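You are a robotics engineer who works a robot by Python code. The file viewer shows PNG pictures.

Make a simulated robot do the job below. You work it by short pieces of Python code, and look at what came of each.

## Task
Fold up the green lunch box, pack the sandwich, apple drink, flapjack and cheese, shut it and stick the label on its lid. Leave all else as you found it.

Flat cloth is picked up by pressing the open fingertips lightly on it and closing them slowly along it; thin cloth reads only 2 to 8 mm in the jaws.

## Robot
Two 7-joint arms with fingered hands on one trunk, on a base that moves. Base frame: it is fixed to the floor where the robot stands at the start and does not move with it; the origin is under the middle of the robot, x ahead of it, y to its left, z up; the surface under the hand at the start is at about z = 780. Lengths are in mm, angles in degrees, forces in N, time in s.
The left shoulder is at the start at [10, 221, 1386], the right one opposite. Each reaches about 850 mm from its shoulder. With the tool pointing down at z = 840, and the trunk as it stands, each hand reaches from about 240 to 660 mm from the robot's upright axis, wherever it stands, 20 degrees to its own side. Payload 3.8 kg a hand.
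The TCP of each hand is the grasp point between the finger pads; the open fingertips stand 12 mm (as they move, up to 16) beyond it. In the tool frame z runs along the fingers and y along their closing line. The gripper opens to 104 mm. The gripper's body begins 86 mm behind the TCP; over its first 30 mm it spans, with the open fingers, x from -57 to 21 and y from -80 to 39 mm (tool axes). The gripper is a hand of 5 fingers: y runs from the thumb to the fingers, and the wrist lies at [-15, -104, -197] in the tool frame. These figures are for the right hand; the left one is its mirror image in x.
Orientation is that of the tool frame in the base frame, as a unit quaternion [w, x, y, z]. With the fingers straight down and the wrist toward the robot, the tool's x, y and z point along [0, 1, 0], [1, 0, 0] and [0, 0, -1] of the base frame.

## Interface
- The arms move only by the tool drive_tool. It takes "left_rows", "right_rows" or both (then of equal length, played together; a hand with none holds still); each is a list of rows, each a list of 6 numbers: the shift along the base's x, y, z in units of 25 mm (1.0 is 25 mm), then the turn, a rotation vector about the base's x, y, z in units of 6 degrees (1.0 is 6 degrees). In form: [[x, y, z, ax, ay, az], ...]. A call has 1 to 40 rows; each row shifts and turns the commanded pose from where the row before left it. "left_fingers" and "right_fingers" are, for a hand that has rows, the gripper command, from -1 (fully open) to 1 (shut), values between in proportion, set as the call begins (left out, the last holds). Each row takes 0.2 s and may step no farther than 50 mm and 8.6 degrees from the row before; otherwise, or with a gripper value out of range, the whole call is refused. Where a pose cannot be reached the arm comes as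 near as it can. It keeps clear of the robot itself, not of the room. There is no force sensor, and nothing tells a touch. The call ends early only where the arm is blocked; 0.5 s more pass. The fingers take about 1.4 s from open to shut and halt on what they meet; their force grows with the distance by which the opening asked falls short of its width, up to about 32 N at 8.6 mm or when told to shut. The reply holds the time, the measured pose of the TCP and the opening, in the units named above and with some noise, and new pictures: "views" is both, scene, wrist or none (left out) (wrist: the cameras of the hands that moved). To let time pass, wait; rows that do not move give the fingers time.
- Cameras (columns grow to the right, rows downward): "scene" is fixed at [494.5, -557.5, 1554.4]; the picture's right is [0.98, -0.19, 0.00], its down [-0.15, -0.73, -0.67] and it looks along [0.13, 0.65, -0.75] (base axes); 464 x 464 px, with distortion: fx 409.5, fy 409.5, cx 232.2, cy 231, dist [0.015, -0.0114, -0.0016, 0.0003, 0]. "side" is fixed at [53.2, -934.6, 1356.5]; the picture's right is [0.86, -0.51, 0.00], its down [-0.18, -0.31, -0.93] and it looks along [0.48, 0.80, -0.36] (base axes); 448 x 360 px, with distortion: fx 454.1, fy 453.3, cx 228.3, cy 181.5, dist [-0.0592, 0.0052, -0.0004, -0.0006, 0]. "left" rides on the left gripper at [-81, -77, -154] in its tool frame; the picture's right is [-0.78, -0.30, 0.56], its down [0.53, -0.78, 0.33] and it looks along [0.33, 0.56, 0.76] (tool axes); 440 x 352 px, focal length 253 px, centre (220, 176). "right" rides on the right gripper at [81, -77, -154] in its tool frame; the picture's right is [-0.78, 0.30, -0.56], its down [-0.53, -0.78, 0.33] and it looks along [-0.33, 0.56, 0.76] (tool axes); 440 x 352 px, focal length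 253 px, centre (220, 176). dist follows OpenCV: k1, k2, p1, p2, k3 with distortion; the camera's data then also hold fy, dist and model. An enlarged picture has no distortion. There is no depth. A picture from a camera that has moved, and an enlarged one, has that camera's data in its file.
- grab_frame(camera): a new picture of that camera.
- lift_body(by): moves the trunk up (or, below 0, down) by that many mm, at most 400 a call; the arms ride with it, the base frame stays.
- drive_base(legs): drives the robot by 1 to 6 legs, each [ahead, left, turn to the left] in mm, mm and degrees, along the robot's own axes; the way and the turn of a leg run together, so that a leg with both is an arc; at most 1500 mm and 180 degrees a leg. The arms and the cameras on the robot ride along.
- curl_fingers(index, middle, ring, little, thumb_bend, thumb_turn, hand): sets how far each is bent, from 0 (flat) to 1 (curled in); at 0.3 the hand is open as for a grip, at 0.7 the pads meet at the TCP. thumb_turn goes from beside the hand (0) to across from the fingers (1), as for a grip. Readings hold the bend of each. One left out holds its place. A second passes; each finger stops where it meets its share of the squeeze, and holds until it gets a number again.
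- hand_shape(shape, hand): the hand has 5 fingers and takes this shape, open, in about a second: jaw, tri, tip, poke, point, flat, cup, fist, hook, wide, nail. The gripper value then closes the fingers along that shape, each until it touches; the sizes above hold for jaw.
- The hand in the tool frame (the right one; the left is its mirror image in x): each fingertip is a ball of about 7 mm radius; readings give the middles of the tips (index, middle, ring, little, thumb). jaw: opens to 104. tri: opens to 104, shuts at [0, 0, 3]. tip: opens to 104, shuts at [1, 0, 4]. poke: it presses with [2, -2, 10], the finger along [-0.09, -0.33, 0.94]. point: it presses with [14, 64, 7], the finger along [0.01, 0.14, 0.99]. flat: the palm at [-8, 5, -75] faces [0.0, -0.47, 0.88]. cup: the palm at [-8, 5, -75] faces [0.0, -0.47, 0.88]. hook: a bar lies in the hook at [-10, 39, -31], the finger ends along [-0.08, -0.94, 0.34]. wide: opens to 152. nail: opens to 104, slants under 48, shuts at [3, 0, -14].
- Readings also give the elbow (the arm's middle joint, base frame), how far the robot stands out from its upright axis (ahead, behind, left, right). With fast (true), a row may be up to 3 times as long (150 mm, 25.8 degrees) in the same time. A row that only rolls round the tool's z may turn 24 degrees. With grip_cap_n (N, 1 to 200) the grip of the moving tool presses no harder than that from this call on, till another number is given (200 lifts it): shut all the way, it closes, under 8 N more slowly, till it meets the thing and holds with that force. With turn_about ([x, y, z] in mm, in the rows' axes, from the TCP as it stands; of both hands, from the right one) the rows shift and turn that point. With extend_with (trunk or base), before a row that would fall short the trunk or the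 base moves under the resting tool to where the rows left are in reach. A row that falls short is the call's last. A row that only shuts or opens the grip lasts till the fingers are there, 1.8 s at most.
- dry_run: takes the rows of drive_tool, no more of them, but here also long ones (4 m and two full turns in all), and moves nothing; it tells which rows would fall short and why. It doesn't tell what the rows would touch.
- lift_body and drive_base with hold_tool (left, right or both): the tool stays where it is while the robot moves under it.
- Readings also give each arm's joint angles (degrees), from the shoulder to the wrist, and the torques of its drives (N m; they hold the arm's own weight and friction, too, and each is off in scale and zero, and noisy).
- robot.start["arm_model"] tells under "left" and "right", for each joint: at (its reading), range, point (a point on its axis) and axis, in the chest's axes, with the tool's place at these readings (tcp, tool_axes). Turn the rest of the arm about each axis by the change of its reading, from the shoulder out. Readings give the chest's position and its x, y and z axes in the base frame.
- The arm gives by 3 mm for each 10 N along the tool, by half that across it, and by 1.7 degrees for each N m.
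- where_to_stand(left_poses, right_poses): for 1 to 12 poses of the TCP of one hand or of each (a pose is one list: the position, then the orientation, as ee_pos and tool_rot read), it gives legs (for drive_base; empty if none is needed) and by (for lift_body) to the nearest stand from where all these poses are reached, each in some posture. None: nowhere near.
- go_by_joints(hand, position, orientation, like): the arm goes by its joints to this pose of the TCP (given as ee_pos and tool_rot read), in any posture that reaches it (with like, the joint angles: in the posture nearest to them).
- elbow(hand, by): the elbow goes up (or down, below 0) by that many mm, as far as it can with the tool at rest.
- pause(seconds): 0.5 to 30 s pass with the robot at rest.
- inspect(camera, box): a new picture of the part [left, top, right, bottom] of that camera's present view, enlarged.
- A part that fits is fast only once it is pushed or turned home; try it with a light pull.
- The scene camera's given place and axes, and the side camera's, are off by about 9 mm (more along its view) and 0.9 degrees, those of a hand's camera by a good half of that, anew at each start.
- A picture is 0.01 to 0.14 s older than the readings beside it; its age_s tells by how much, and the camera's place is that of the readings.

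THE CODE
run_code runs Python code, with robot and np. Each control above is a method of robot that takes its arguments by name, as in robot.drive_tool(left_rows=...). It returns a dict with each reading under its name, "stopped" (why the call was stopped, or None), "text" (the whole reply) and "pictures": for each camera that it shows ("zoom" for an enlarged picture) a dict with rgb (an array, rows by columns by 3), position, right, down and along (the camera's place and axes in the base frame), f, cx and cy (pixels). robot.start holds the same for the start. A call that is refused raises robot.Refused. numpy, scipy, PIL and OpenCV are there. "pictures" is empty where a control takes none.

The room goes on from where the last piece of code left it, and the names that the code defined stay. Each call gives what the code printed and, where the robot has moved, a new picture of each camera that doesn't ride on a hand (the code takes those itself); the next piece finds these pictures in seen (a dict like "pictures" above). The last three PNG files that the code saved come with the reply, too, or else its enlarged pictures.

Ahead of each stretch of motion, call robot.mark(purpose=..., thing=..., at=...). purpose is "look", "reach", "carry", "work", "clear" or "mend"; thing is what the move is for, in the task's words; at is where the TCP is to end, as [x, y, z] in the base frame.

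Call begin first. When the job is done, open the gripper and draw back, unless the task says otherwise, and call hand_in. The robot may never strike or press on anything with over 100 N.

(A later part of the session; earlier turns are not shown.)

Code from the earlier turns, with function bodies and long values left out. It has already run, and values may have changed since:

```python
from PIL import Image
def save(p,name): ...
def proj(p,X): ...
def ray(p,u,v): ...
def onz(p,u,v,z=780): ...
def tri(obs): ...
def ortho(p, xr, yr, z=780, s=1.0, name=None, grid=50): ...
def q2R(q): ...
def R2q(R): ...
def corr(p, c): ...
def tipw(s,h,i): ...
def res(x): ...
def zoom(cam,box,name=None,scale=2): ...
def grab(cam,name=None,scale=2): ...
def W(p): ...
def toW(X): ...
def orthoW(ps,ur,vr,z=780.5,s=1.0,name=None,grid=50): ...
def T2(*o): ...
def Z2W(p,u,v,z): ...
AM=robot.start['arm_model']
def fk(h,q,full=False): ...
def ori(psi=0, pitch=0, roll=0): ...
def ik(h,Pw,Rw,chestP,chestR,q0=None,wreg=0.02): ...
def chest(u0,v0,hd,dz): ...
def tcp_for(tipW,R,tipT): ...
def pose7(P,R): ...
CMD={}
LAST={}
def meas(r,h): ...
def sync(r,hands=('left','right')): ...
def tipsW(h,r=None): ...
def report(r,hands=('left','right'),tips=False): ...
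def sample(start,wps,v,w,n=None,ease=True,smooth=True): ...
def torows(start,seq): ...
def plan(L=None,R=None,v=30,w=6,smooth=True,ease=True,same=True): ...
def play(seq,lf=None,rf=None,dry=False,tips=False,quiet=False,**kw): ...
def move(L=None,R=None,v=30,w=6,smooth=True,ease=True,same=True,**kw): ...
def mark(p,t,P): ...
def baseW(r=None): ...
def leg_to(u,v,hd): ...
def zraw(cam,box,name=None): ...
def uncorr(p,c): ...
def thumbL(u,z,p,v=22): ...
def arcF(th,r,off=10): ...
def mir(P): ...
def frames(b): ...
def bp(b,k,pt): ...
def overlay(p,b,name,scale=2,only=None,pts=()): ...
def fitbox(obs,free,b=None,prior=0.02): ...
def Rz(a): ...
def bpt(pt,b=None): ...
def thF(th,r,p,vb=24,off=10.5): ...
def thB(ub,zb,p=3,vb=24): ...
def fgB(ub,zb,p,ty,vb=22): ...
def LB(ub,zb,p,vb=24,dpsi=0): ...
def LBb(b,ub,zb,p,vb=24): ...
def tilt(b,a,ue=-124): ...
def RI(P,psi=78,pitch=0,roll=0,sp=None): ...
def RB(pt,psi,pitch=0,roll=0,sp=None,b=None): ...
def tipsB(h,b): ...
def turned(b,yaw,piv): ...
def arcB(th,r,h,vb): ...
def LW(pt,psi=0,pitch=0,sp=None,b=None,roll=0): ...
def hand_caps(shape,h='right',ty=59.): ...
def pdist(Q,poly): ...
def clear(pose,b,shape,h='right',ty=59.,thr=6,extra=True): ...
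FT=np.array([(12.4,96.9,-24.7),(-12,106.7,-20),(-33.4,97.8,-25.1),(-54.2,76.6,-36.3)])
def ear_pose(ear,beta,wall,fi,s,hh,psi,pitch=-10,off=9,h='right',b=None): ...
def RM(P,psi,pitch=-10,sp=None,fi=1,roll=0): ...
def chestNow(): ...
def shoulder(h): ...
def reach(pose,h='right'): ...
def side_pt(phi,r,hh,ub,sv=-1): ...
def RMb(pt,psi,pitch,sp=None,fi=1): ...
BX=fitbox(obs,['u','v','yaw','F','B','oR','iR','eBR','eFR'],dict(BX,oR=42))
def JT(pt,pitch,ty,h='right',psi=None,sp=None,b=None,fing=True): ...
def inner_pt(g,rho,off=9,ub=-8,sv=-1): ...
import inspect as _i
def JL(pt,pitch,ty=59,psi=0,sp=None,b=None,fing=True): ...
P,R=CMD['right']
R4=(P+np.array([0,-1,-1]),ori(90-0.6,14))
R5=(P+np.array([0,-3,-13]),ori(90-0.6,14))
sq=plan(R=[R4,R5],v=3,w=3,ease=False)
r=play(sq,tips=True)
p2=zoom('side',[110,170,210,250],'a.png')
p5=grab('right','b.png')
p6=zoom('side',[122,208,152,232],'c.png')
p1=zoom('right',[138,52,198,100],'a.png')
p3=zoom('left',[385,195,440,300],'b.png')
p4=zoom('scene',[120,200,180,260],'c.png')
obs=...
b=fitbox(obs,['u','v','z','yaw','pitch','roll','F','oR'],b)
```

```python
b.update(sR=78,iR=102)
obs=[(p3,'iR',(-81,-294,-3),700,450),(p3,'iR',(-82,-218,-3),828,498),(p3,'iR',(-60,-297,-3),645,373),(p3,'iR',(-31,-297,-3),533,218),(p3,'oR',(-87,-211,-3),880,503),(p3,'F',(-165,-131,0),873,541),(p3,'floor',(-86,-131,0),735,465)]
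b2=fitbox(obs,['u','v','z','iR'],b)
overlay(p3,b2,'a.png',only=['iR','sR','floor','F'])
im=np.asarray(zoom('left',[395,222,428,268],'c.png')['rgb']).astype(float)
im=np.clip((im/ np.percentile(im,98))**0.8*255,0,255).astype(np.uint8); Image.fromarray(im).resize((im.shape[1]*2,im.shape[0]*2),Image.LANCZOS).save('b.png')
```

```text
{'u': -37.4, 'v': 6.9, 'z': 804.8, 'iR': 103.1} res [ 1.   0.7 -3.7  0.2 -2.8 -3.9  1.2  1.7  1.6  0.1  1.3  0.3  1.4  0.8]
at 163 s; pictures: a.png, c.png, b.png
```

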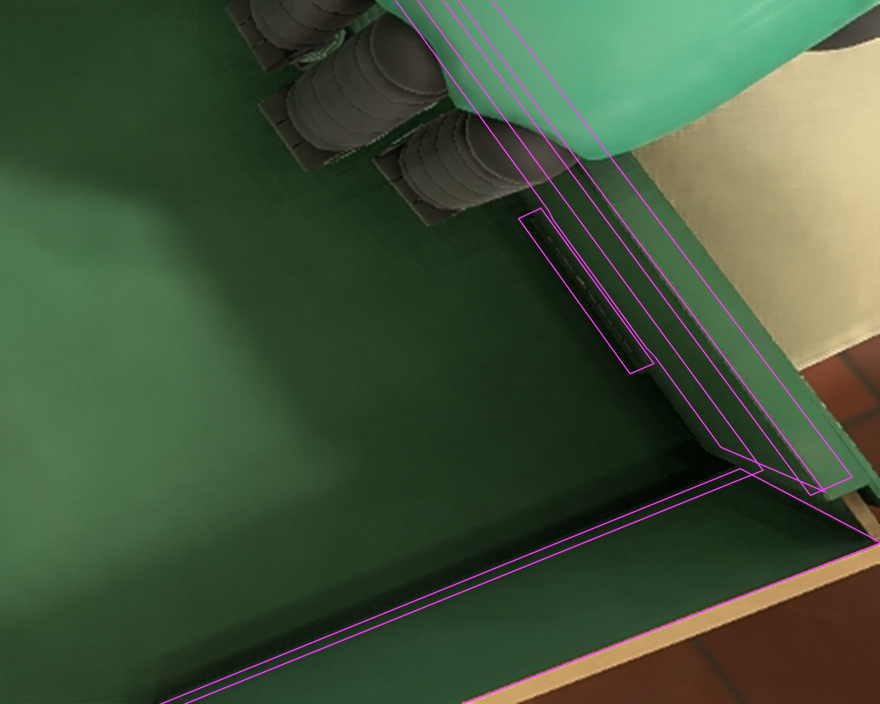

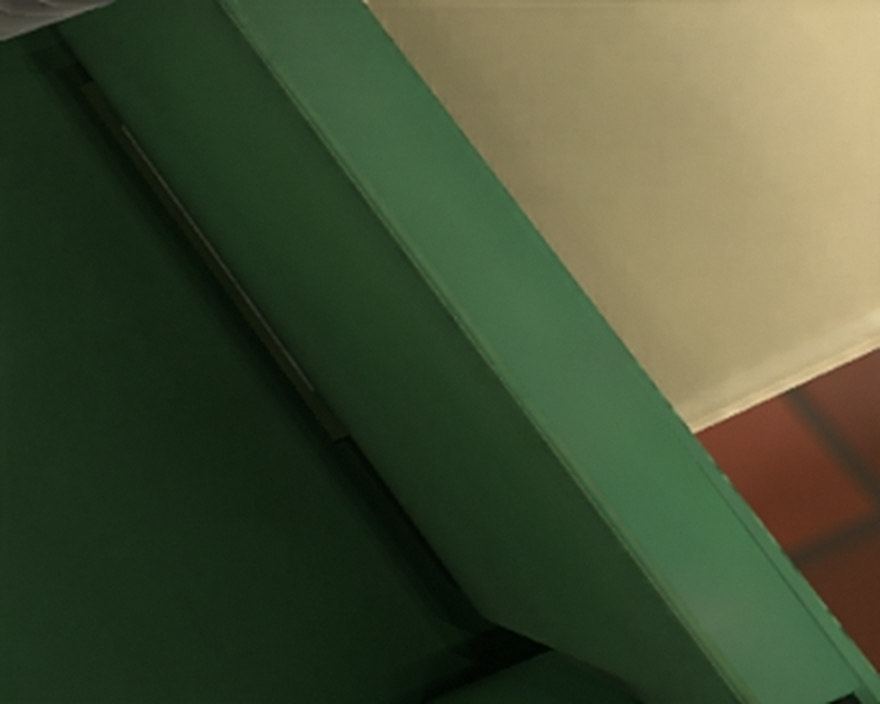

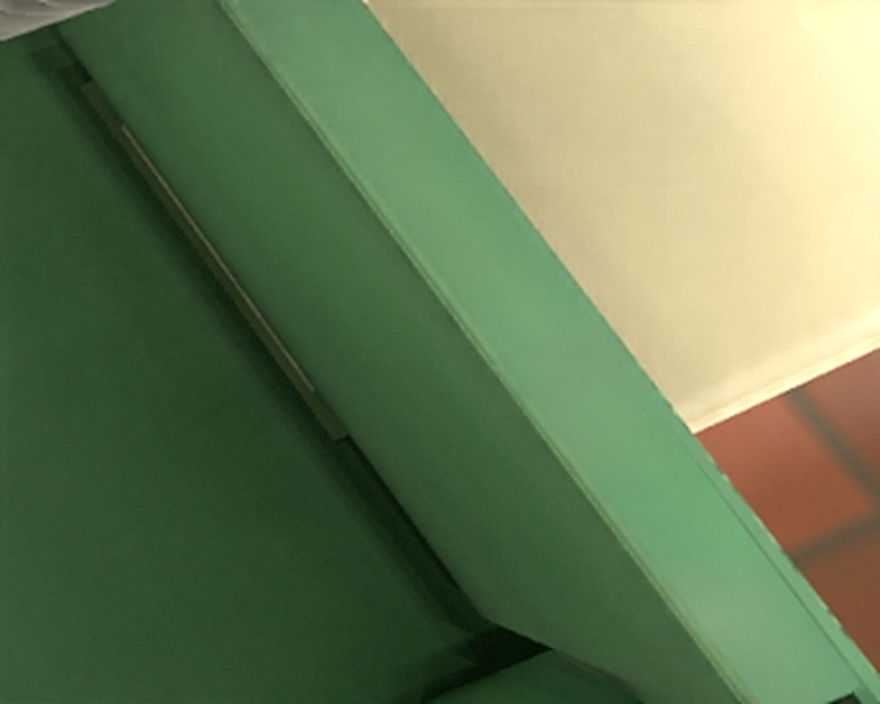

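```python
BX.update(b); BX.update(z=783,roll=0,pitch=0)
P,R=CMD['right']; R6=(np.array([-47.5,-134,797.]),ori(90-2.5,3))
mark('work','right inner wall of the lunch box',R6[0])
play(plan(R=[R6],v=7,w=4,ease=False),tips=True)
r=play({'right':[CMD['right']]*2},rf=0.55,tips=True); print(LAST['right_fingertips'])
p2=zoom('side',[110,170,210,250],'a.png')
p5=grab('right','b.png')
p3=zoom('left',[340,160,440,290],'c.png')
```

```text
right: P [ -45.7 -136.3  796.3] dev [ 1.8 -2.3 -0.7] rot [-0.2  0.1 -0.2] w 13.9 elbow [-170. -462. 1200.] q [  96.   15. -134.   74.  -20.   18.  110.]
   tips [[-51.0, -121.6, 792.8], [-35.0, -120.8, 794.3], [-17.5, -123.0, 797.9], [-1.7, -124.0, 809.2], [-47.8, -141.8, 794.9]] bend [0.65, 0.65, 0.65, 0.66, 0.66, 1.0]
right: P [ -45.8 -135.7  796.3] dev [ 1.7 -1.7 -0.7] rot [-0.2  0.1 -0.2] w 23.6 elbow [-172. -460. 1199.] q [  96.   15. -134.   74.  -20.   18.  110.]
   tips [[-50.2, -116.1, 792.9], [-34.6, -116.8, 793.3], [-17.7, -118.5, 797.9], [-2.0, -116.9, 810.2], [-46.3, -153.7, 794.0]] bend [0.61, 0.61, 0.62, 0.61, 0.61, 1.0]
[[5.3, 19.2, 4.3], [-10.3, 19.3, 3.9], [-27.2, 18.6, -0.7], [-42.8, 21.5, -13.0], [-0.3, -18.1, 1.4]]
at 165 s; pictures: scene, side, a.png, b.png, c.png
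```

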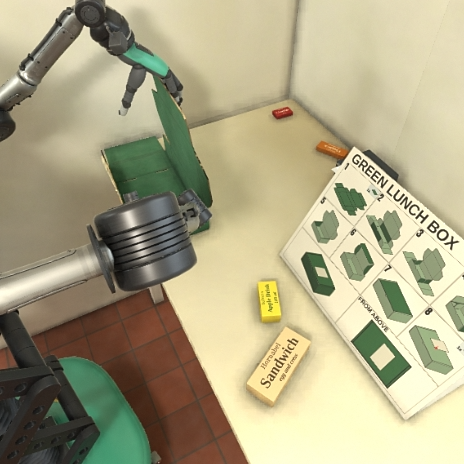

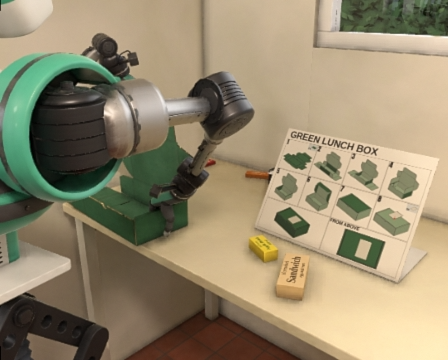

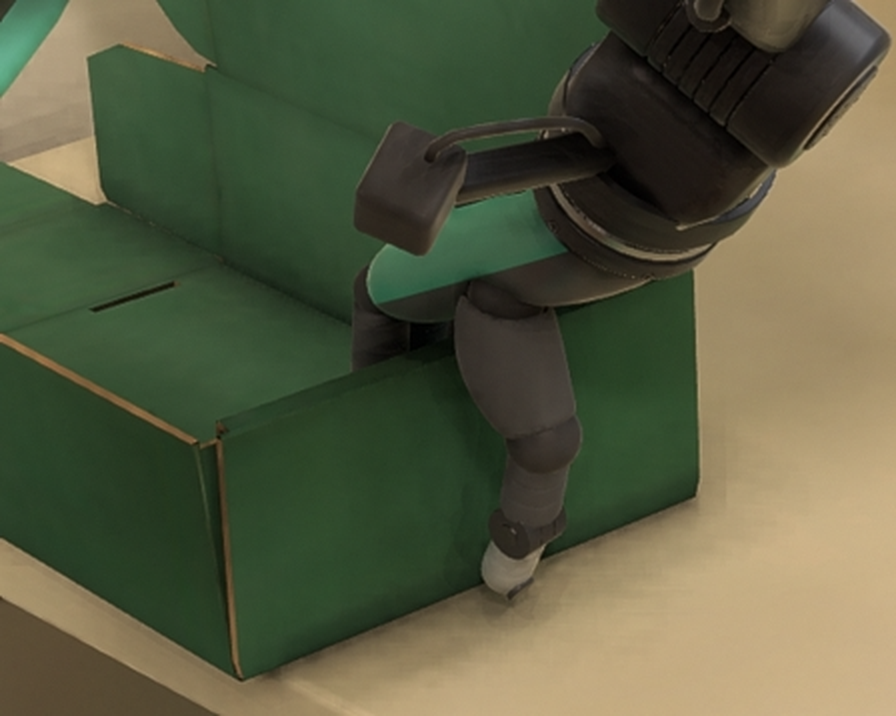

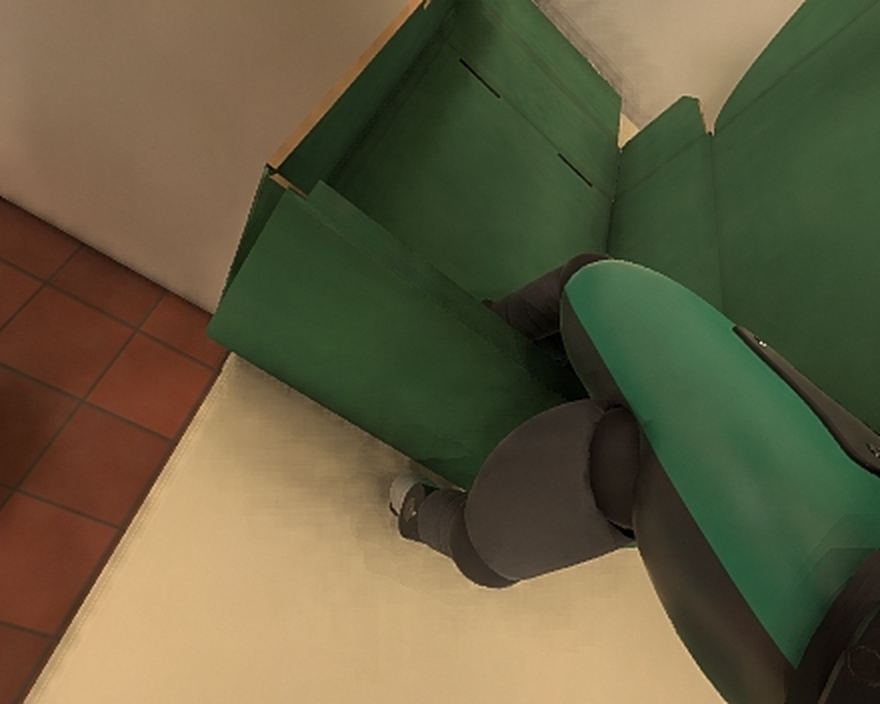

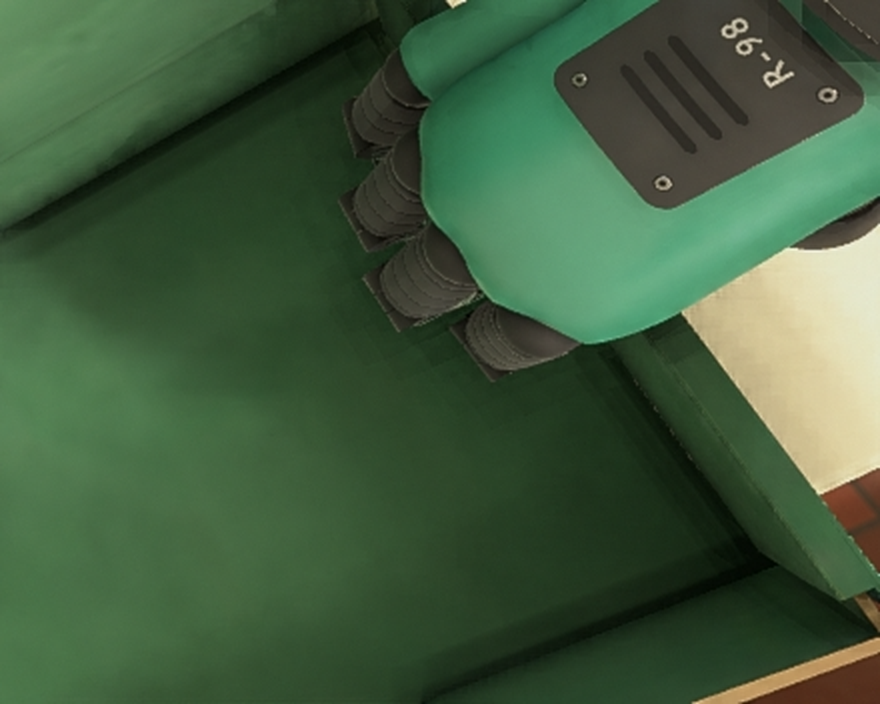

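```python
b=dict(BX)
obs=[(p2,'oR',(-87,-211,-3),222,438),(p2,'oR',(87,-134,-3),697,496),(p2,'oR',(-87,-134,-3),242,680),(p2,'F',(-165,-131,-1.5),196,443),(p2,'floor',(28,127,0),92,310),(p2,'floor',(63,127,0),175,284),(p2,'oR',(87,-211,-3),693,272),
(p5,'oR',(-87,-134,-3),207,334),(p5,'oR',(-87,-211,-3),287,192),(p5,'F',(-165,-131,-1.5),269,166),(p5,'floor',(-63,127,0),459,58),(p5,'floor',(-28,127,0),499,97),(p5,'floor',(28,127,0),558,153),(p5,'floor',(63,127,0),592,186)]
b=fitbox(obs,['u','v','z','yaw','pitch','roll','F','oR'],b)
BX.update(b); print(tipsB('right',BX))
# strip's inner edge as seen by the right camera
print(Rz(-BX['yaw'])@(np.array(Z2W(p5,322,181,783+79.5))-bpt((0,0,0))), Rz(-BX['yaw'])@(np.array(Z2W(p5,480,301,783+79.5))-bpt((0,0,0))))
RU=[LW((-9,-130.5,60),90,0),LW((-12,-130.5,99),90,-4)]
RD=LW((-12,-130.5,76),90,-4)
for s in RU+[RD]: print(np.round(s[0]),round(reach(s,'right')),clear(s,dict(BX,lid=9),'jaw','right',19,thr=10))
r=play(plan(R=RU+[RD],v=20),dry=True)
```

```text
{'u': -36.2, 'v': 0.3, 'z': 783.0, 'yaw': -3.6, 'pitch': 0.2, 'roll': -0.1, 'F': 85.6, 'oR': 90.4} res [ 0.4  0.6  0.5 -0.3  0.2 -0.1  0.1 -0.3 -0.6  0.1 -0.1 -0.4 -0.8  0.5 -1.2  0.6  0.3  0.1  0.4 -0.9  0.9  0.8  0.6  0.2 -0.2  0.1 -0.7 -0.6]
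[[  -6.6 -117.1    9.9]
 [   9.  -116.7   10.3]
 [  25.9 -117.4   14.9]
 [  41.5 -114.9   27.2]
 [  -0.5 -154.4   11. ]]
[ -82.4 -129.3   80. ] [ -36.1 -129.1   80. ]
[ -53. -129.  842.] 482 i/eFR:9.1 i/iR:6.2 m/eBR:9.4 m/iR:6.2 r/eBR:9.2 r/iR:6.1 l/sR:7.2 l/iR:6.0 t/oR:6.0
[ -56. -129.  882.] 477 
[ -56. -129.  858.] 481 i/eFR:9.2 i/sR:7.7 i/iR:5.7 m/sR:7.7 m/iR:5.7 r/sR:7.2 r/iR:6.0 t/oR:6.3 t/sR:7.8
7 rows; every row is in reach
at 165 s; pictures: scene, side
```

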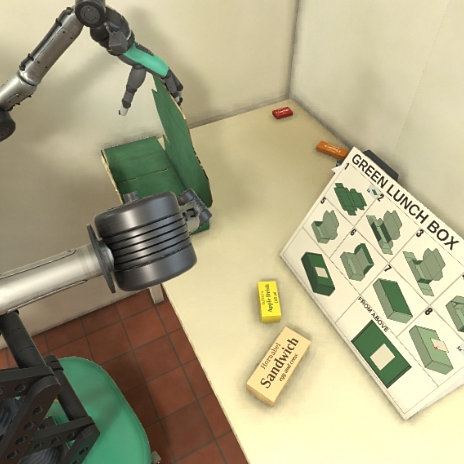

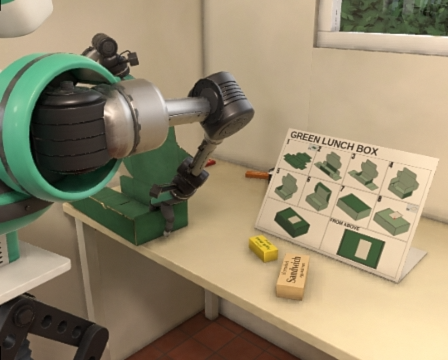

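```python
RU=[LW((-9,-132,60),90,0),LW((-12,-132.5,98),90,-4)]
RD=[LW((-12,-132.5,91),90,-4,sp=3),LW((-12,-132.5,76),90,-4,sp=5)]
mark('work','top of the right wall of the lunch box',RD[-1][0])
move(R=RU,v=28,quiet=True)
move(R=RD,v=5,ease=False,rf=1,grip_cap_n=200,tips=True); print(LAST['right_fingertips'])
p2=zoom('side',[110,170,210,250],'a.png')
p5=grab('right','b.png')
p6=zoom('side',[124,210,154,234],'c.png')
```

```text
right: P [ -56.2 -128.5  866.5] dev [0.3 2.7 8. ] rot [-0.  -0.6  0.1] w 1.2 elbow [-175. -452. 1263.] q [ 109.   13. -136.   82.  -38.   23.  138.]
   tips [[-61.5, -123.0, 862.0], [-45.1, -123.8, 862.2], [-28.3, -127.2, 865.5], [-12.8, -128.5, 878.5], [-56.4, -138.9, 864.5]] bend [0.7, 0.7, 0.71, 0.72, 0.68, 1.0]
[[5.7, 5.5, 4.1], [-10.8, 5.7, 4.0], [-27.8, 3.1, 1.1], [-43.4, 1.9, -11.7], [-0.4, -10.2, 2.7]]
at 168 s; pictures: scene, side, a.png, b.png, c.png
```

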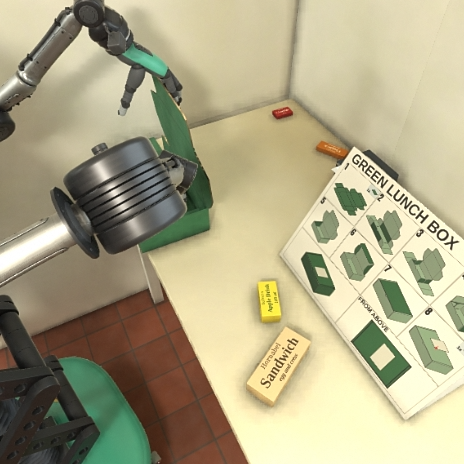

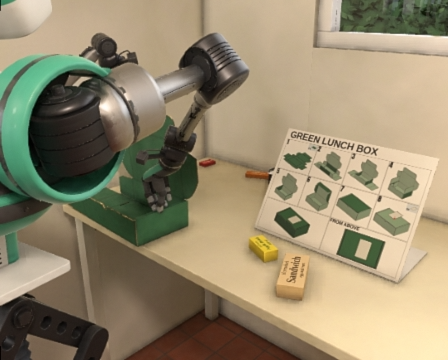

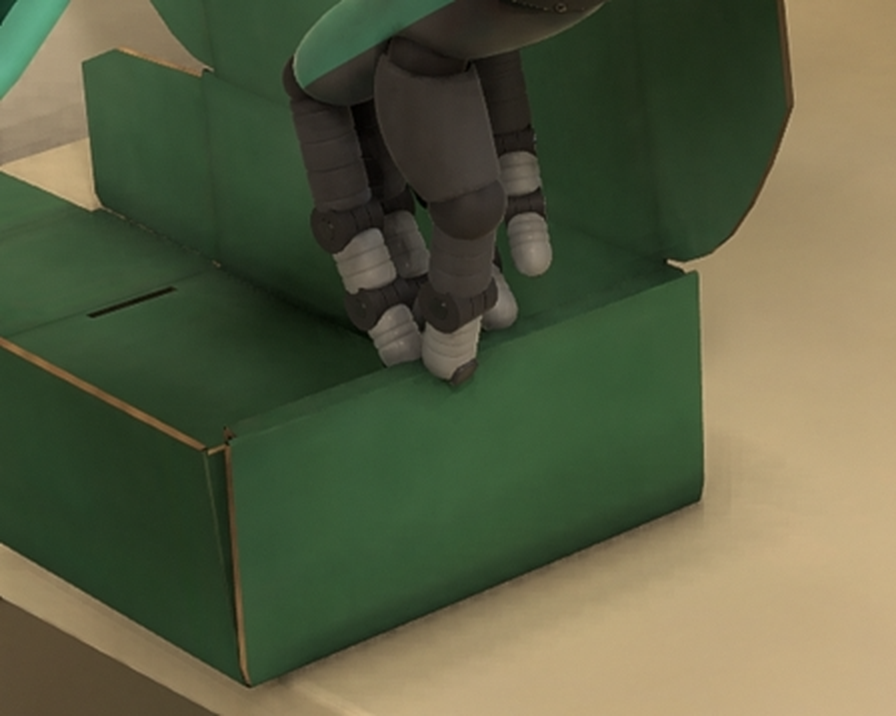

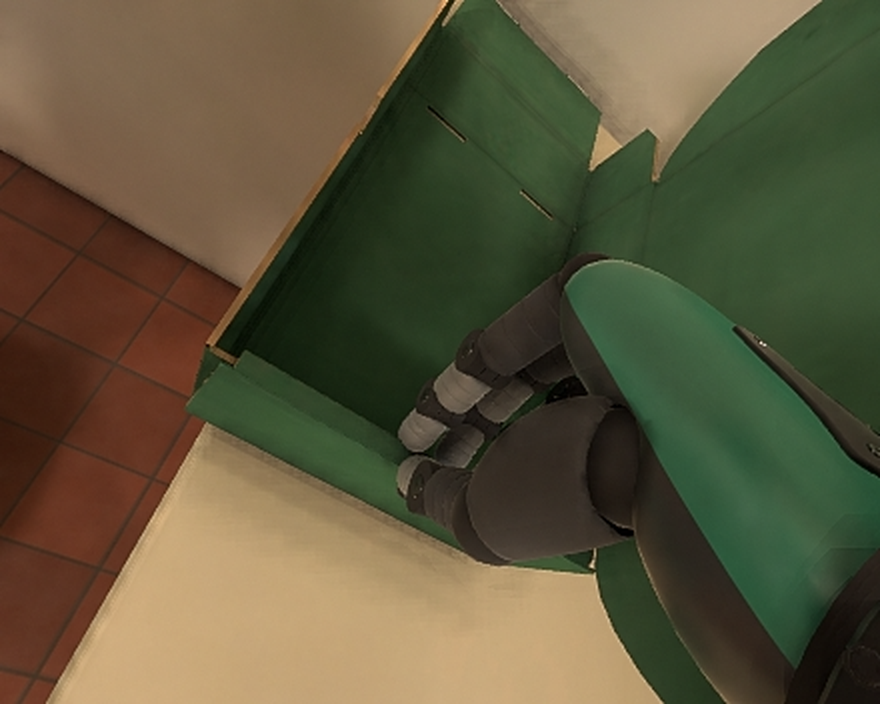

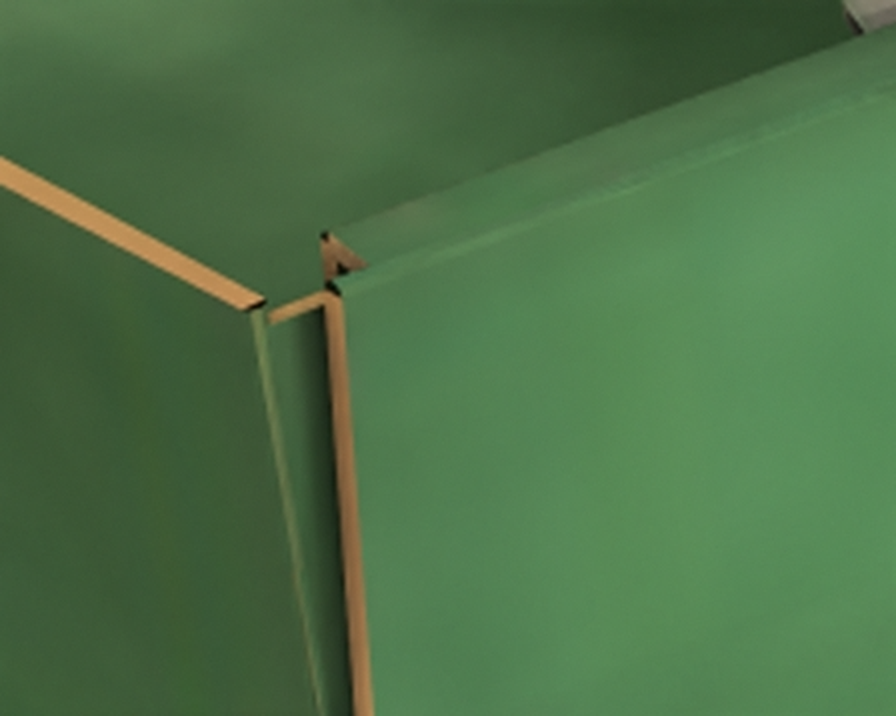

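```python
def bright(p,name,pc=98):
    im=np.asarray(p['rgb']).astype(float); im=np.clip((im/np.percentile(im,pc))**0.8*255,0,255).astype(np.uint8); Image.fromarray(im).resize((im.shape[1]*2,im.shape[0]*2),Image.LANCZOS).save(name)
p3=zoom('left',[330,140,440,280],'a.png')
p4=zoom('left',[395,215,435,270],'b.png'); bright(p4,'b.png',80)
p5=zoom('right',[170,190,260,262],'c.png')
```

```text
at 168 s; pictures: a.png, b.png, c.png
```

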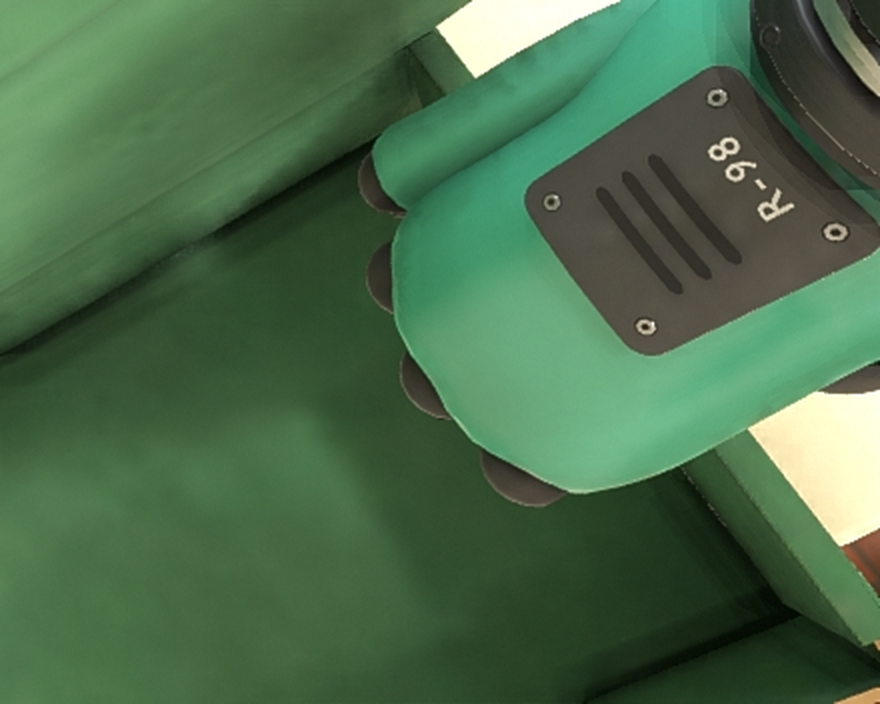

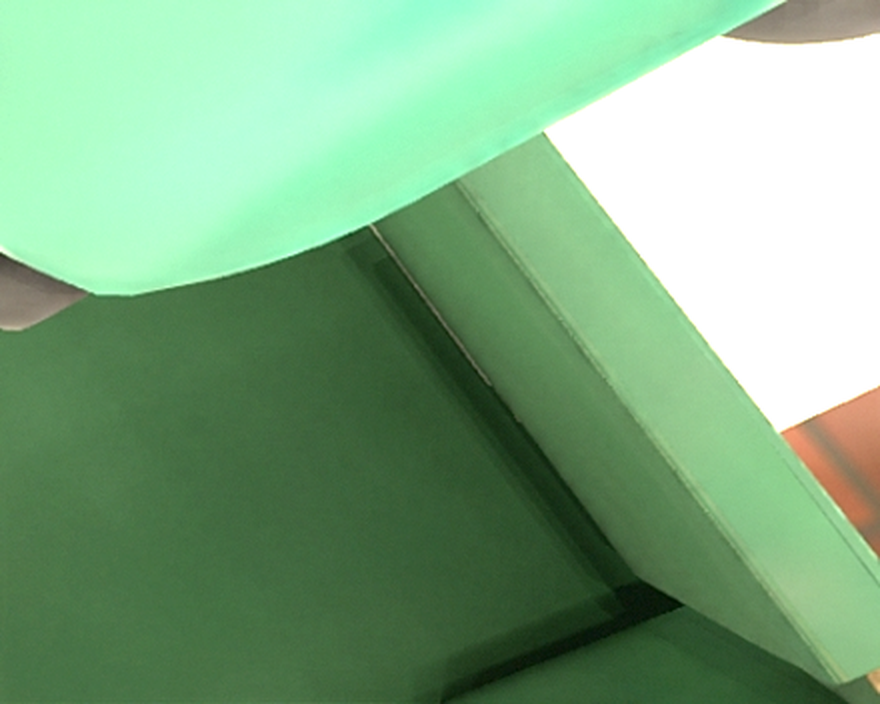

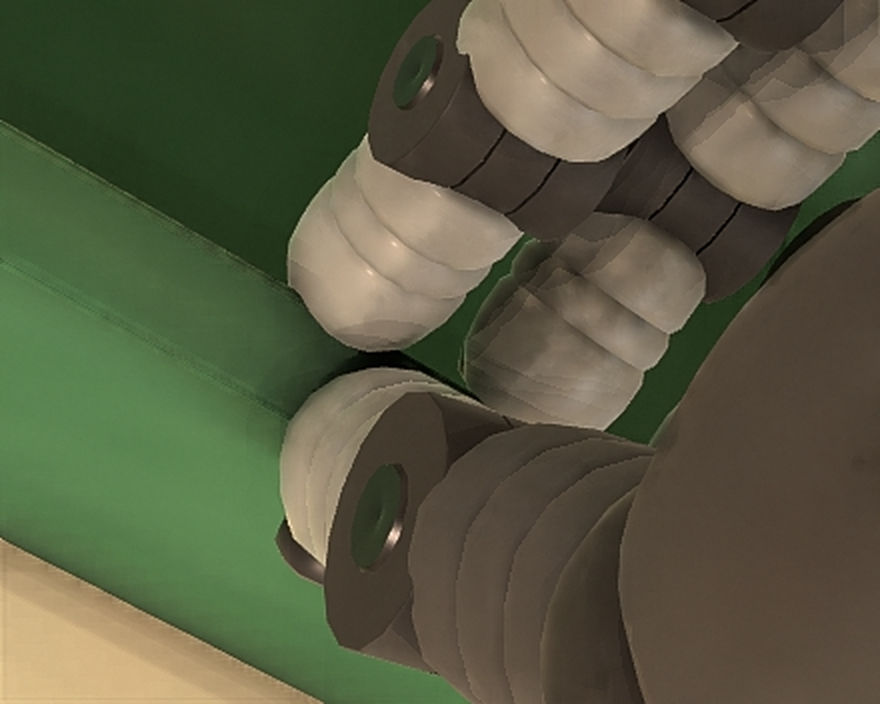

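```python
p7=grab('right','b.png')
b=dict(BX)
obs=[(p2,'oR',(-87,-211,-3),230,443),(p2,'oR',(87,-134,-3),703,501),(p2,'oR',(-87,-134,-3),250,686),(p2,'F',(-165,-131,-1.5),206,450),(p2,'floor',(28,127,0),89,317),(p2,'floor',(63,127,0),176,289),(p2,'oR',(87,-211,-3),698,275),
(p7,'oR',(-87,-134,-3),187,408),(p7,'oR',(-87,-211,-3),217,368),(p7,'F',(-165,-131,-1.5),210,346),(p7,'floor',(-63,127,0),427,105),(p7,'floor',(-28,127,0),465,141),(p7,'floor',(28,127,0),520,191),(p7,'floor',(63,127,0),553,219)]
b=fitbox(obs,['u','v','z','yaw','F','oR'],b); BX.update(b)
for px in ((0,122),(295,292),(0,262),(285,415)):
    print([np.round(Rz(-BX['yaw'])@(np.array(Z2W(p5,*px,783+z))-bpt((0,0,0))),1) for z in (76,78)])
print(tipsB('right',BX))
for t in tipsW('right'): print(np.round(proj(p5,W(t))[0]*2))
```

```text
{'u': -38.4, 'v': -4.5, 'z': 782.8, 'yaw': -3.2, 'F': 86.1, 'oR': 90.2} res [ 0.5  1.4  0.6  0.   0.1  0.6  0.  -0.4  0.7 -0.1 -0.3  0.1 -0.2  1.3 -1.8  1.5  0.9 -0.7  0.  -0.3  1.2  1.   0.9 -0.8  0.9 -1.6 -0.2 -1.4]
[array([ -46.6, -126.5,   76.5]), array([ -47.2, -127.2,   78.5])]
[array([ -20.5, -126.4,   76.5]), array([ -21.3, -127.2,   78.5])]
[array([ -42.2, -135.4,   76.5]), array([ -42.8, -136. ,   78.5])]
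[array([ -17.5, -135. ,   76.5]), array([ -18.4, -135.7,   78.5])]
[[ -16.5 -119.6   79. ]
 [   0.  -119.5   79.2]
 [  17.  -122.    82.5]
 [  32.4 -122.3   95.5]
 [ -10.5 -135.2   81.5]]
[388. 231.]
[557. 329.]
[734. 451.]
[987. 530.]
[398. 453.]
at 168 s; pictures: b.png
```

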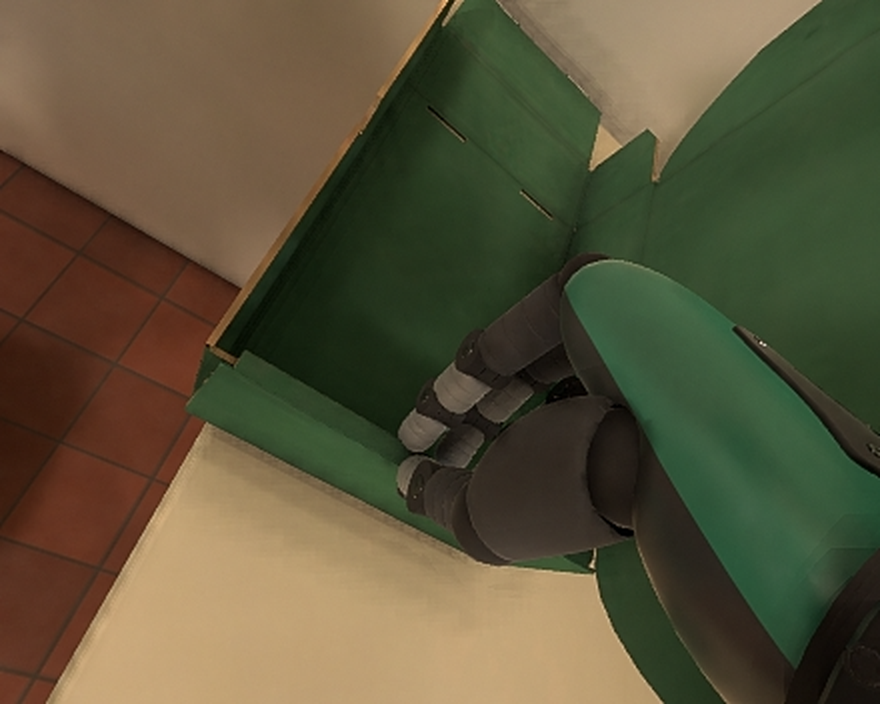

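```python
A=[LW((-12,-128,93),90,-4),JT((-12,-129.5,88),-4,15)]
D=JT((-12,-129.5,68),-4,15)
mark('work','top of the right wall of the lunch box',D[0])
move(R=A,v=12,ease=False,rf=0.7,tips=True); print(tipsB('right',BX))
move(R=[D],v=6,ease=False,tips=True); print(tipsB('right',BX))
p4=zoom('left',[395,215,435,270],'b.png'); bright(p4,'b.png',80)
p5=zoom('right',[170,190,260,262],'a.png')
p6=zoom('side',[124,210,154,234],'c.png')
```

```text
right: P [ -58.1 -148.2  875.2] dev [ 0.3 -0.4 -0.3] rot [-0.3 -0.2 -0.4] w 16.3 elbow [-176. -470. 1278.] q [ 112.   16. -137.   87.  -38.   23.  138.]
   tips [[-63.3, -134.7, 870.1], [-45.8, -135.2, 870.5], [-29.1, -135.1, 874.0], [-13.9, -133.3, 885.6], [-58.9, -164.5, 873.1]] bend [0.65, 0.64, 0.64, 0.64, 0.63, 1.0]
[[ -17.6 -131.4   87.1]
 [  -0.1 -130.9   87.5]
 [  16.5 -129.9   91. ]
 [  31.6 -127.2  102.6]
 [ -11.5 -160.9   90.1]]
right: P [ -56.9 -143.1  871.6] dev [ 1.6  4.7 16.1] rot [ 0.9 -0.4 -0.2] w 17.1 elbow [-177. -471. 1265.] q [ 110.   16. -136.   85.  -38.   22.  136.]
   tips [[-62.1, -134.0, 869.4], [-46.0, -131.9, 868.5], [-29.5, -130.2, 871.2], [-12.1, -127.4, 882.9], [-57.5, -159.3, 869.2]] bend [0.7, 0.68, 0.64, 0.64, 0.63, 1.0]
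[[ -16.4 -130.6   86.4]
 [  -0.4 -127.6   85.5]
 [  15.9 -125.    88.2]
 [  33.1 -121.2   99.9]
 [ -10.4 -155.7   86.2]]
at 171 s; pictures: scene, side, b.png, a.png, c.png
```

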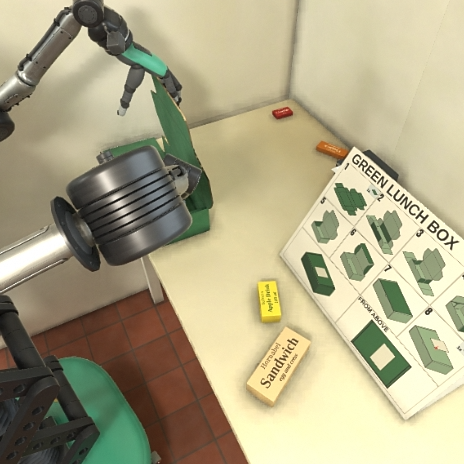

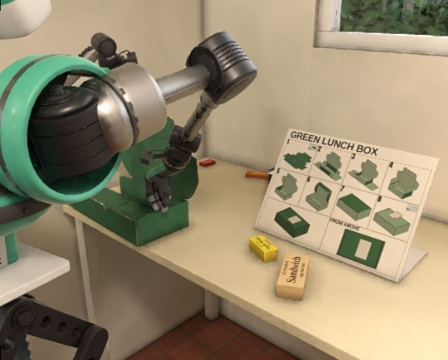

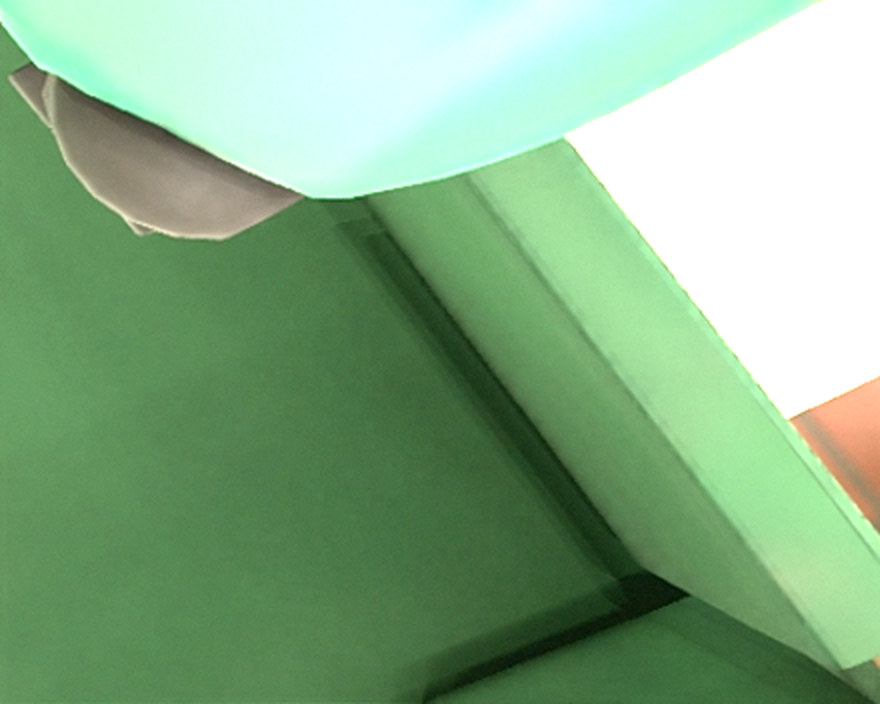

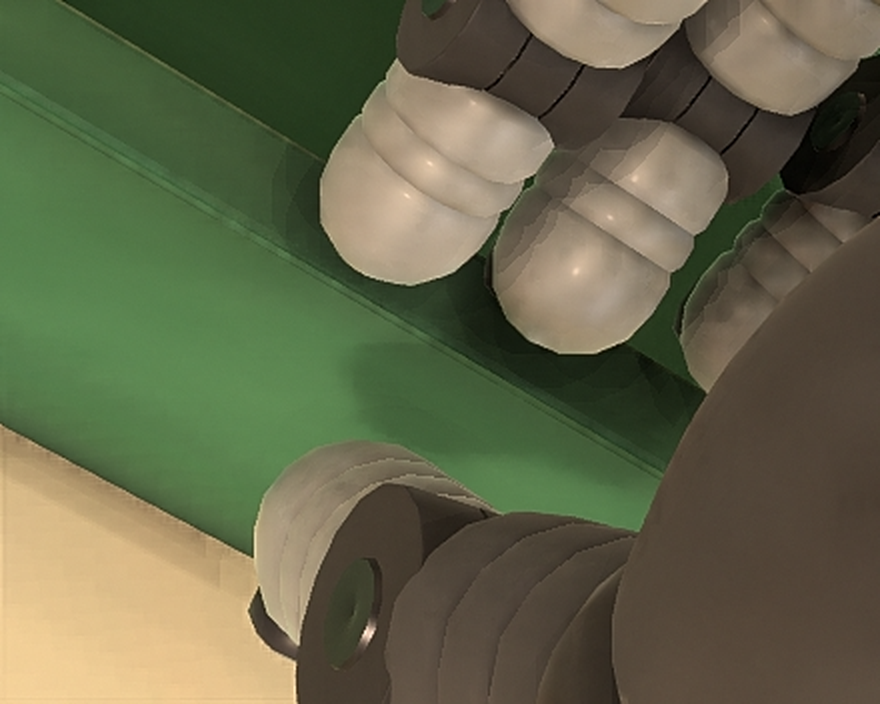

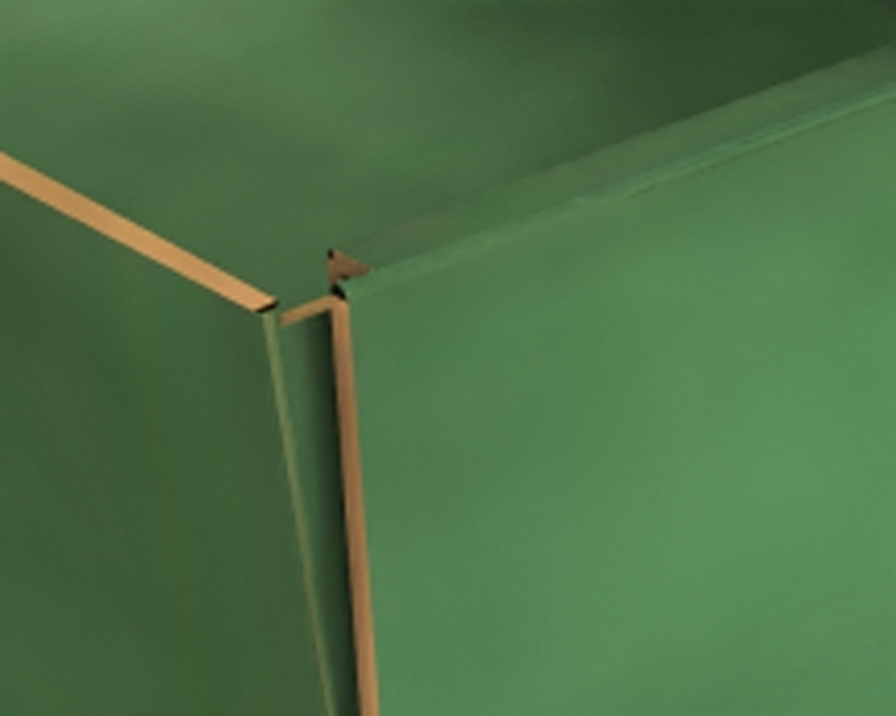

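```python
BX.update(sR=92,iR=88)
print(FT)
for nm in ('EB','EF'):
    L=globals()[nm]; print(nm,type(L),len(L))
    for e in L:
        try:
            s=e[0] if isinstance(e[0],tuple) else e
            P,R=s[:2]; y=R[:,1]; print('  ',np.round(P),'psi',round(np.degrees(np.arctan2(y[1],y[0]))),'z',np.round(R[:,2],2))
        except Exception as ex: print('  ',e)
print(AM['left']['range'])
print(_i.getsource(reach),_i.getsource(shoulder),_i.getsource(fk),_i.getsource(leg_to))
print({k:LAST[k] for k in LAST if 'chest' in k})
```

```text
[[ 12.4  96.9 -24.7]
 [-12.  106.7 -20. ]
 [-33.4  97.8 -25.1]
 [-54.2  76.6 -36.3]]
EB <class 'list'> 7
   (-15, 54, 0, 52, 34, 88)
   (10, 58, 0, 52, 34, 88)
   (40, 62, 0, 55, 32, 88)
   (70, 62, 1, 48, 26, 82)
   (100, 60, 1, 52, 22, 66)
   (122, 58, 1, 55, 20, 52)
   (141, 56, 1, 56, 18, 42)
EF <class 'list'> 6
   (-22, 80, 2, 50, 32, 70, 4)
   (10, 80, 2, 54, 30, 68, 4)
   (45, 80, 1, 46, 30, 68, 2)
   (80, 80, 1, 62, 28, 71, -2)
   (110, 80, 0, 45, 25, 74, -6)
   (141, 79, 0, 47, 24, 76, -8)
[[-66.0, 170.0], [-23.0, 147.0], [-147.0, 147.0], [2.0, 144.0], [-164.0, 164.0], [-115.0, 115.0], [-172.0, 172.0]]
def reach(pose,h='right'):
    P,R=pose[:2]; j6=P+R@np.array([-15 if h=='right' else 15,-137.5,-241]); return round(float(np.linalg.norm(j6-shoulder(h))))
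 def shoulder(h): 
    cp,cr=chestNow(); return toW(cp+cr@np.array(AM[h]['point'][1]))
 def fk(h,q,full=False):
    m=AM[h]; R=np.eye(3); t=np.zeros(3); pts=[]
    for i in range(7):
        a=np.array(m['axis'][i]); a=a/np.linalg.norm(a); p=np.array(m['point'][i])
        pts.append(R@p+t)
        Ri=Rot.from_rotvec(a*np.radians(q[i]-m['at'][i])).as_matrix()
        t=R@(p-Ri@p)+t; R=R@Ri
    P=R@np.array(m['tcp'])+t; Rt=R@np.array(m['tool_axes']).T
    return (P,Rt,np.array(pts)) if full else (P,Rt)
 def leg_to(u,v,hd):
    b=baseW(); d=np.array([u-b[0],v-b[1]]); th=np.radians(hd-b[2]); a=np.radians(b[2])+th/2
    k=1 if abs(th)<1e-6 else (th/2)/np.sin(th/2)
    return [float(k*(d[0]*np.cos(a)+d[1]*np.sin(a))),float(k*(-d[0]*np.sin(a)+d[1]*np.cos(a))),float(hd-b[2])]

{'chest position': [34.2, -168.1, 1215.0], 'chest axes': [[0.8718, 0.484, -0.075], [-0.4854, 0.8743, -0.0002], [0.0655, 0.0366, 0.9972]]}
at 171 s; pictures: none, as the robot has not moved
```

```python
def capsW(pose,shape,h,ty):
    P,R=pose[:2]; s=np.array([1 if h=='right' else -1,1,1])
    C=hand_caps(shape,h,ty)+[('brk',np.array([72,-92,-175.])*s,np.array([10,-104,-197.])*s,10)]
    return [(n,P+(a+np.linspace(0,1,7)[:,None]*(c-a))@R.T,r) for n,a,c,r in C]
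def hh(pl,pr,sl='jaw',sr='jaw',tl=59,tr=10):
    best=(999,)
    for n,X,r in capsW(pl,sl,'left',tl):
        for m,Y,q in capsW(pr,sr,'right',tr):
            d=np.linalg.norm(X[:,None]-Y[None],axis=2).min()-r-q
            if d<best[0]: best=(round(float(d)),n,m)
    return best
BX.update(F=86,B=88,lid=5)
RG=[LW((-14,-140,112),88,-3),LW((-60,-100,122),45,6),LW((-93,-60,112),2,14),LW((-93,-60,52),0,15,sp=20)]
P,R=CMD['left']
LG=[(P+[36,0,4],ori(-2,-4)),(P+[48,10,66],ori(-2,0)),(np.array([-20,70,1150.]),ori(-2,0)),(np.array([-120,125,1080.]),ori(0,0))]
sq=plan(L=LG,R=RG,v=25,w=7.5)
for i,(l,s) in enumerate(zip(sq['left'],sq['right'])):
    print(i,np.round(s[0]),reach(s),clear(s,BX,'jaw','right',30),'| L',np.round(l[0]),reach(l,'left'),clear(l,dict(BX,B=86,lid=0),'jaw','left'),hh(l,s,tr=30))
r=play(sq,dry=True)
```

```text
0 [ -59. -147.  869.] 470 i/iR:5.4 m/iR:5.3 | L [  -5.   -9. 1069.] 470 i/T:-2.6 m/T:-2.3 r/T:-2.2 l/T:-2.9 (140, 'i', 'palm')
1 [ -60. -145.  891.] 463  | L [  13.   -9. 1071.] 475 i/T:-6.7 m/T:-7.0 r/T:-7.2 l/T:-7.1 (126, 't', 'palm')
2 [ -62. -140.  897.] 448  | L [  23.   -8. 1076.] 474 i/T:2.5 m/T:2.1 r/T:1.7 l/T:1.2 (124, 't', 'palm')
3 [ -68. -134.  900.] 427  | L [  28.   -6. 1097.] 479 m/T:5.7 r/T:5.2 (135, 't', 'palm')
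4 [ -76. -127.  902.] 407  | L [  31.   -3. 1122.] 484  (152, 't', 'palm')
5 [ -85. -119.  903.] 389  | L [  32.    2. 1135.] 485  (162, 't', 'palm')
6 [ -94. -111.  904.] 375  | L [  27.   13. 1141.] 483  (169, 't', 'palm')
7 [-102. -103.  904.] 365  | L [  15.   30. 1145.] 477  (177, 't', 'palm')
8 [-108.  -95.  904.] 363  | L [   0.   49. 1148.] 468  (186, 't', 'palm')
9 [-115.  -86.  904.] 367  | L [ -15.   65. 1150.] 459  (191, 't', 'palm')
10 [-122.  -77.  902.] 378  | L [ -28.   76. 1149.] 451  (193, 't', 'palm')
11 [-128.  -69.  901.] 394  | L [ -41.   87. 1146.] 441  (182, 't', 'cam')
12 [-132.  -62.  898.] 413  | L [ -55.   96. 1139.] 429  (165, 't', 'cam')
13 [-135.  -59.  895.] 434  | L [ -69.  105. 1129.] 416  (146, 't', 'cam')
14 [-135.  -59.  887.] 442  | L [ -84.  113. 1117.] 402  (135, 't', 'cam')
15 [-135.  -59.  868.] 450  | L [ -99.  119. 1102.] 386  (132, 't', 'cam')
16 [-135.  -59.  846.] 460  | L [-113.  123. 1088.] 372  (133, 't', 'cam')
17 [-135.  -59.  834.] 465  | L [-120.  125. 1080.] 364  (133, 't', 'cam')
18 rows; right hand would fall short: row 7, 8, 9, 10, 11, 12, 13, 14, 15 (row 7: joint 5, 7 at its end (1 is at the shoulder); short by 8.0 mm and 4.0 degrees; another posture of the arm reaches the last pose; with extend_with the robot looks for a place from which the rows are in reach)
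at 171 s; pictures: scene, side
```

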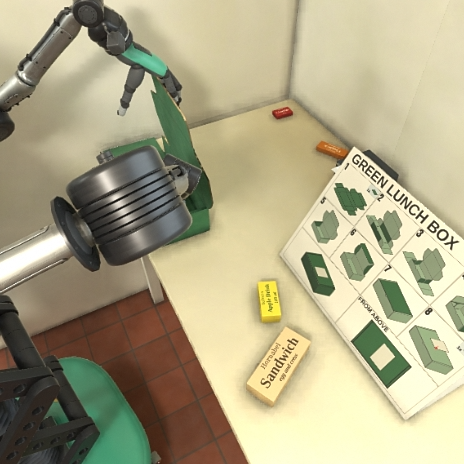

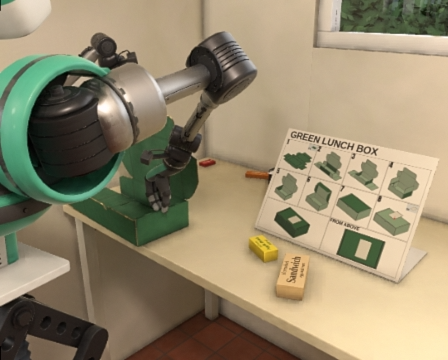

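```python
def dr(**kw):
    sq=plan(**kw); N=len(next(iter(sq.values())))
    a={h+'_rows':torows(CMD[h],s[::-1][::int(np.ceil(N/40))][::-1]) for h,s in sq.items()}
    r=robot.dry_run(**a); return N,' | '.join(l for l in r['text'].split('\n') if 'fingertips' not in l)[:230]
for nm,mid in {'p20':[LW((-14,-145,112),88,5),LW((-30,-135,118),75,20),LW((-60,-100,122),40,22)],
 'p35':[LW((-14,-145,112),88,8),LW((-25,-140,118),80,35),LW((-60,-100,122),40,35)],
 'p50':[LW((-14,-145,112),88,8),LW((-20,-140,118),85,50),LW((-60,-100,122),45,45)],
 'neg':[LW((-14,-145,112),88,-4),LW((-50,-130,118),60,-15),LW((-70,-100,122),30,-10)],
 'roll+':[LW((-14,-145,112),88,0),LW((-40,-130,118),70,10,roll=-25),LW((-70,-100,122),30,15,roll=-20)],
 'roll-':[LW((-14,-145,112),88,0),LW((-40,-130,118),70,10,roll=20),LW((-70,-100,122),30,15,roll=20)]}.items():
    print(nm,dr(R=mid+RG[2:],v=25,w=7.5))
cp,cr=chestNow()
q=np.array(LAST['right_joint angles'])
for s in (RG[0],RG[1],RG[2],RG[3]):
    print(np.round(ik('right',s[0],s[1],cp,cr)[0]),np.round(ik('right',s[0],s[1],cp,cr,q0=q)[0]))
print(AM['right']['range'])
```

```text
p20 (19, 'every row is in reach')
p35 (21, 'every row is in reach')
p50 (25, 'every row is in reach')
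neg (20, 'right hand would fall short: row 7, 8, 9, 10, 11, 12, 13, 14, 15, 16, 18 (row 7: joint 5, 7 at its end (1 is at the shoulder); short by 4.0 mm and 3.0 degrees; another posture of the arm reaches the last pose; with extend_with the')
roll+ (20, 'right hand would fall short: row 7, 8, 9, 10, 11, 12, 13, 14, 15, 16, 17, 19 (row 7: joint 5, 7 at its end (1 is at the shoulder); short by 6.0 mm and 5.0 degrees; another posture of the arm reaches the last pose; with extend_with')
roll- (21, 'every row is in reach')
[ 43.  13. -38.  88.  52. -82. -31.] [ 114.   16. -137.   88.  -38.   22.  140.]
[ 33.  12. -49. 109.  13. -78.  26.] [ 113.   14. -130.  109.   40.  -41.   98.]
[  40.   -3.  -70.   95.  -19. -102.   76.] [  82.   -1. -105.   95.   29.  -98.  114.]
[ 33.  -4. -70.  87. -27. -95.  80.] [  71.   -3. -106.   87.   19.  -97.  114.]
[[-66.0, 170.0], [-23.0, 147.0], [-147.0, 147.0], [2.0, 144.0], [-164.0, 164.0], [-115.0, 115.0], [-172.0, 172.0]]
at 171 s; pictures: scene, side
```

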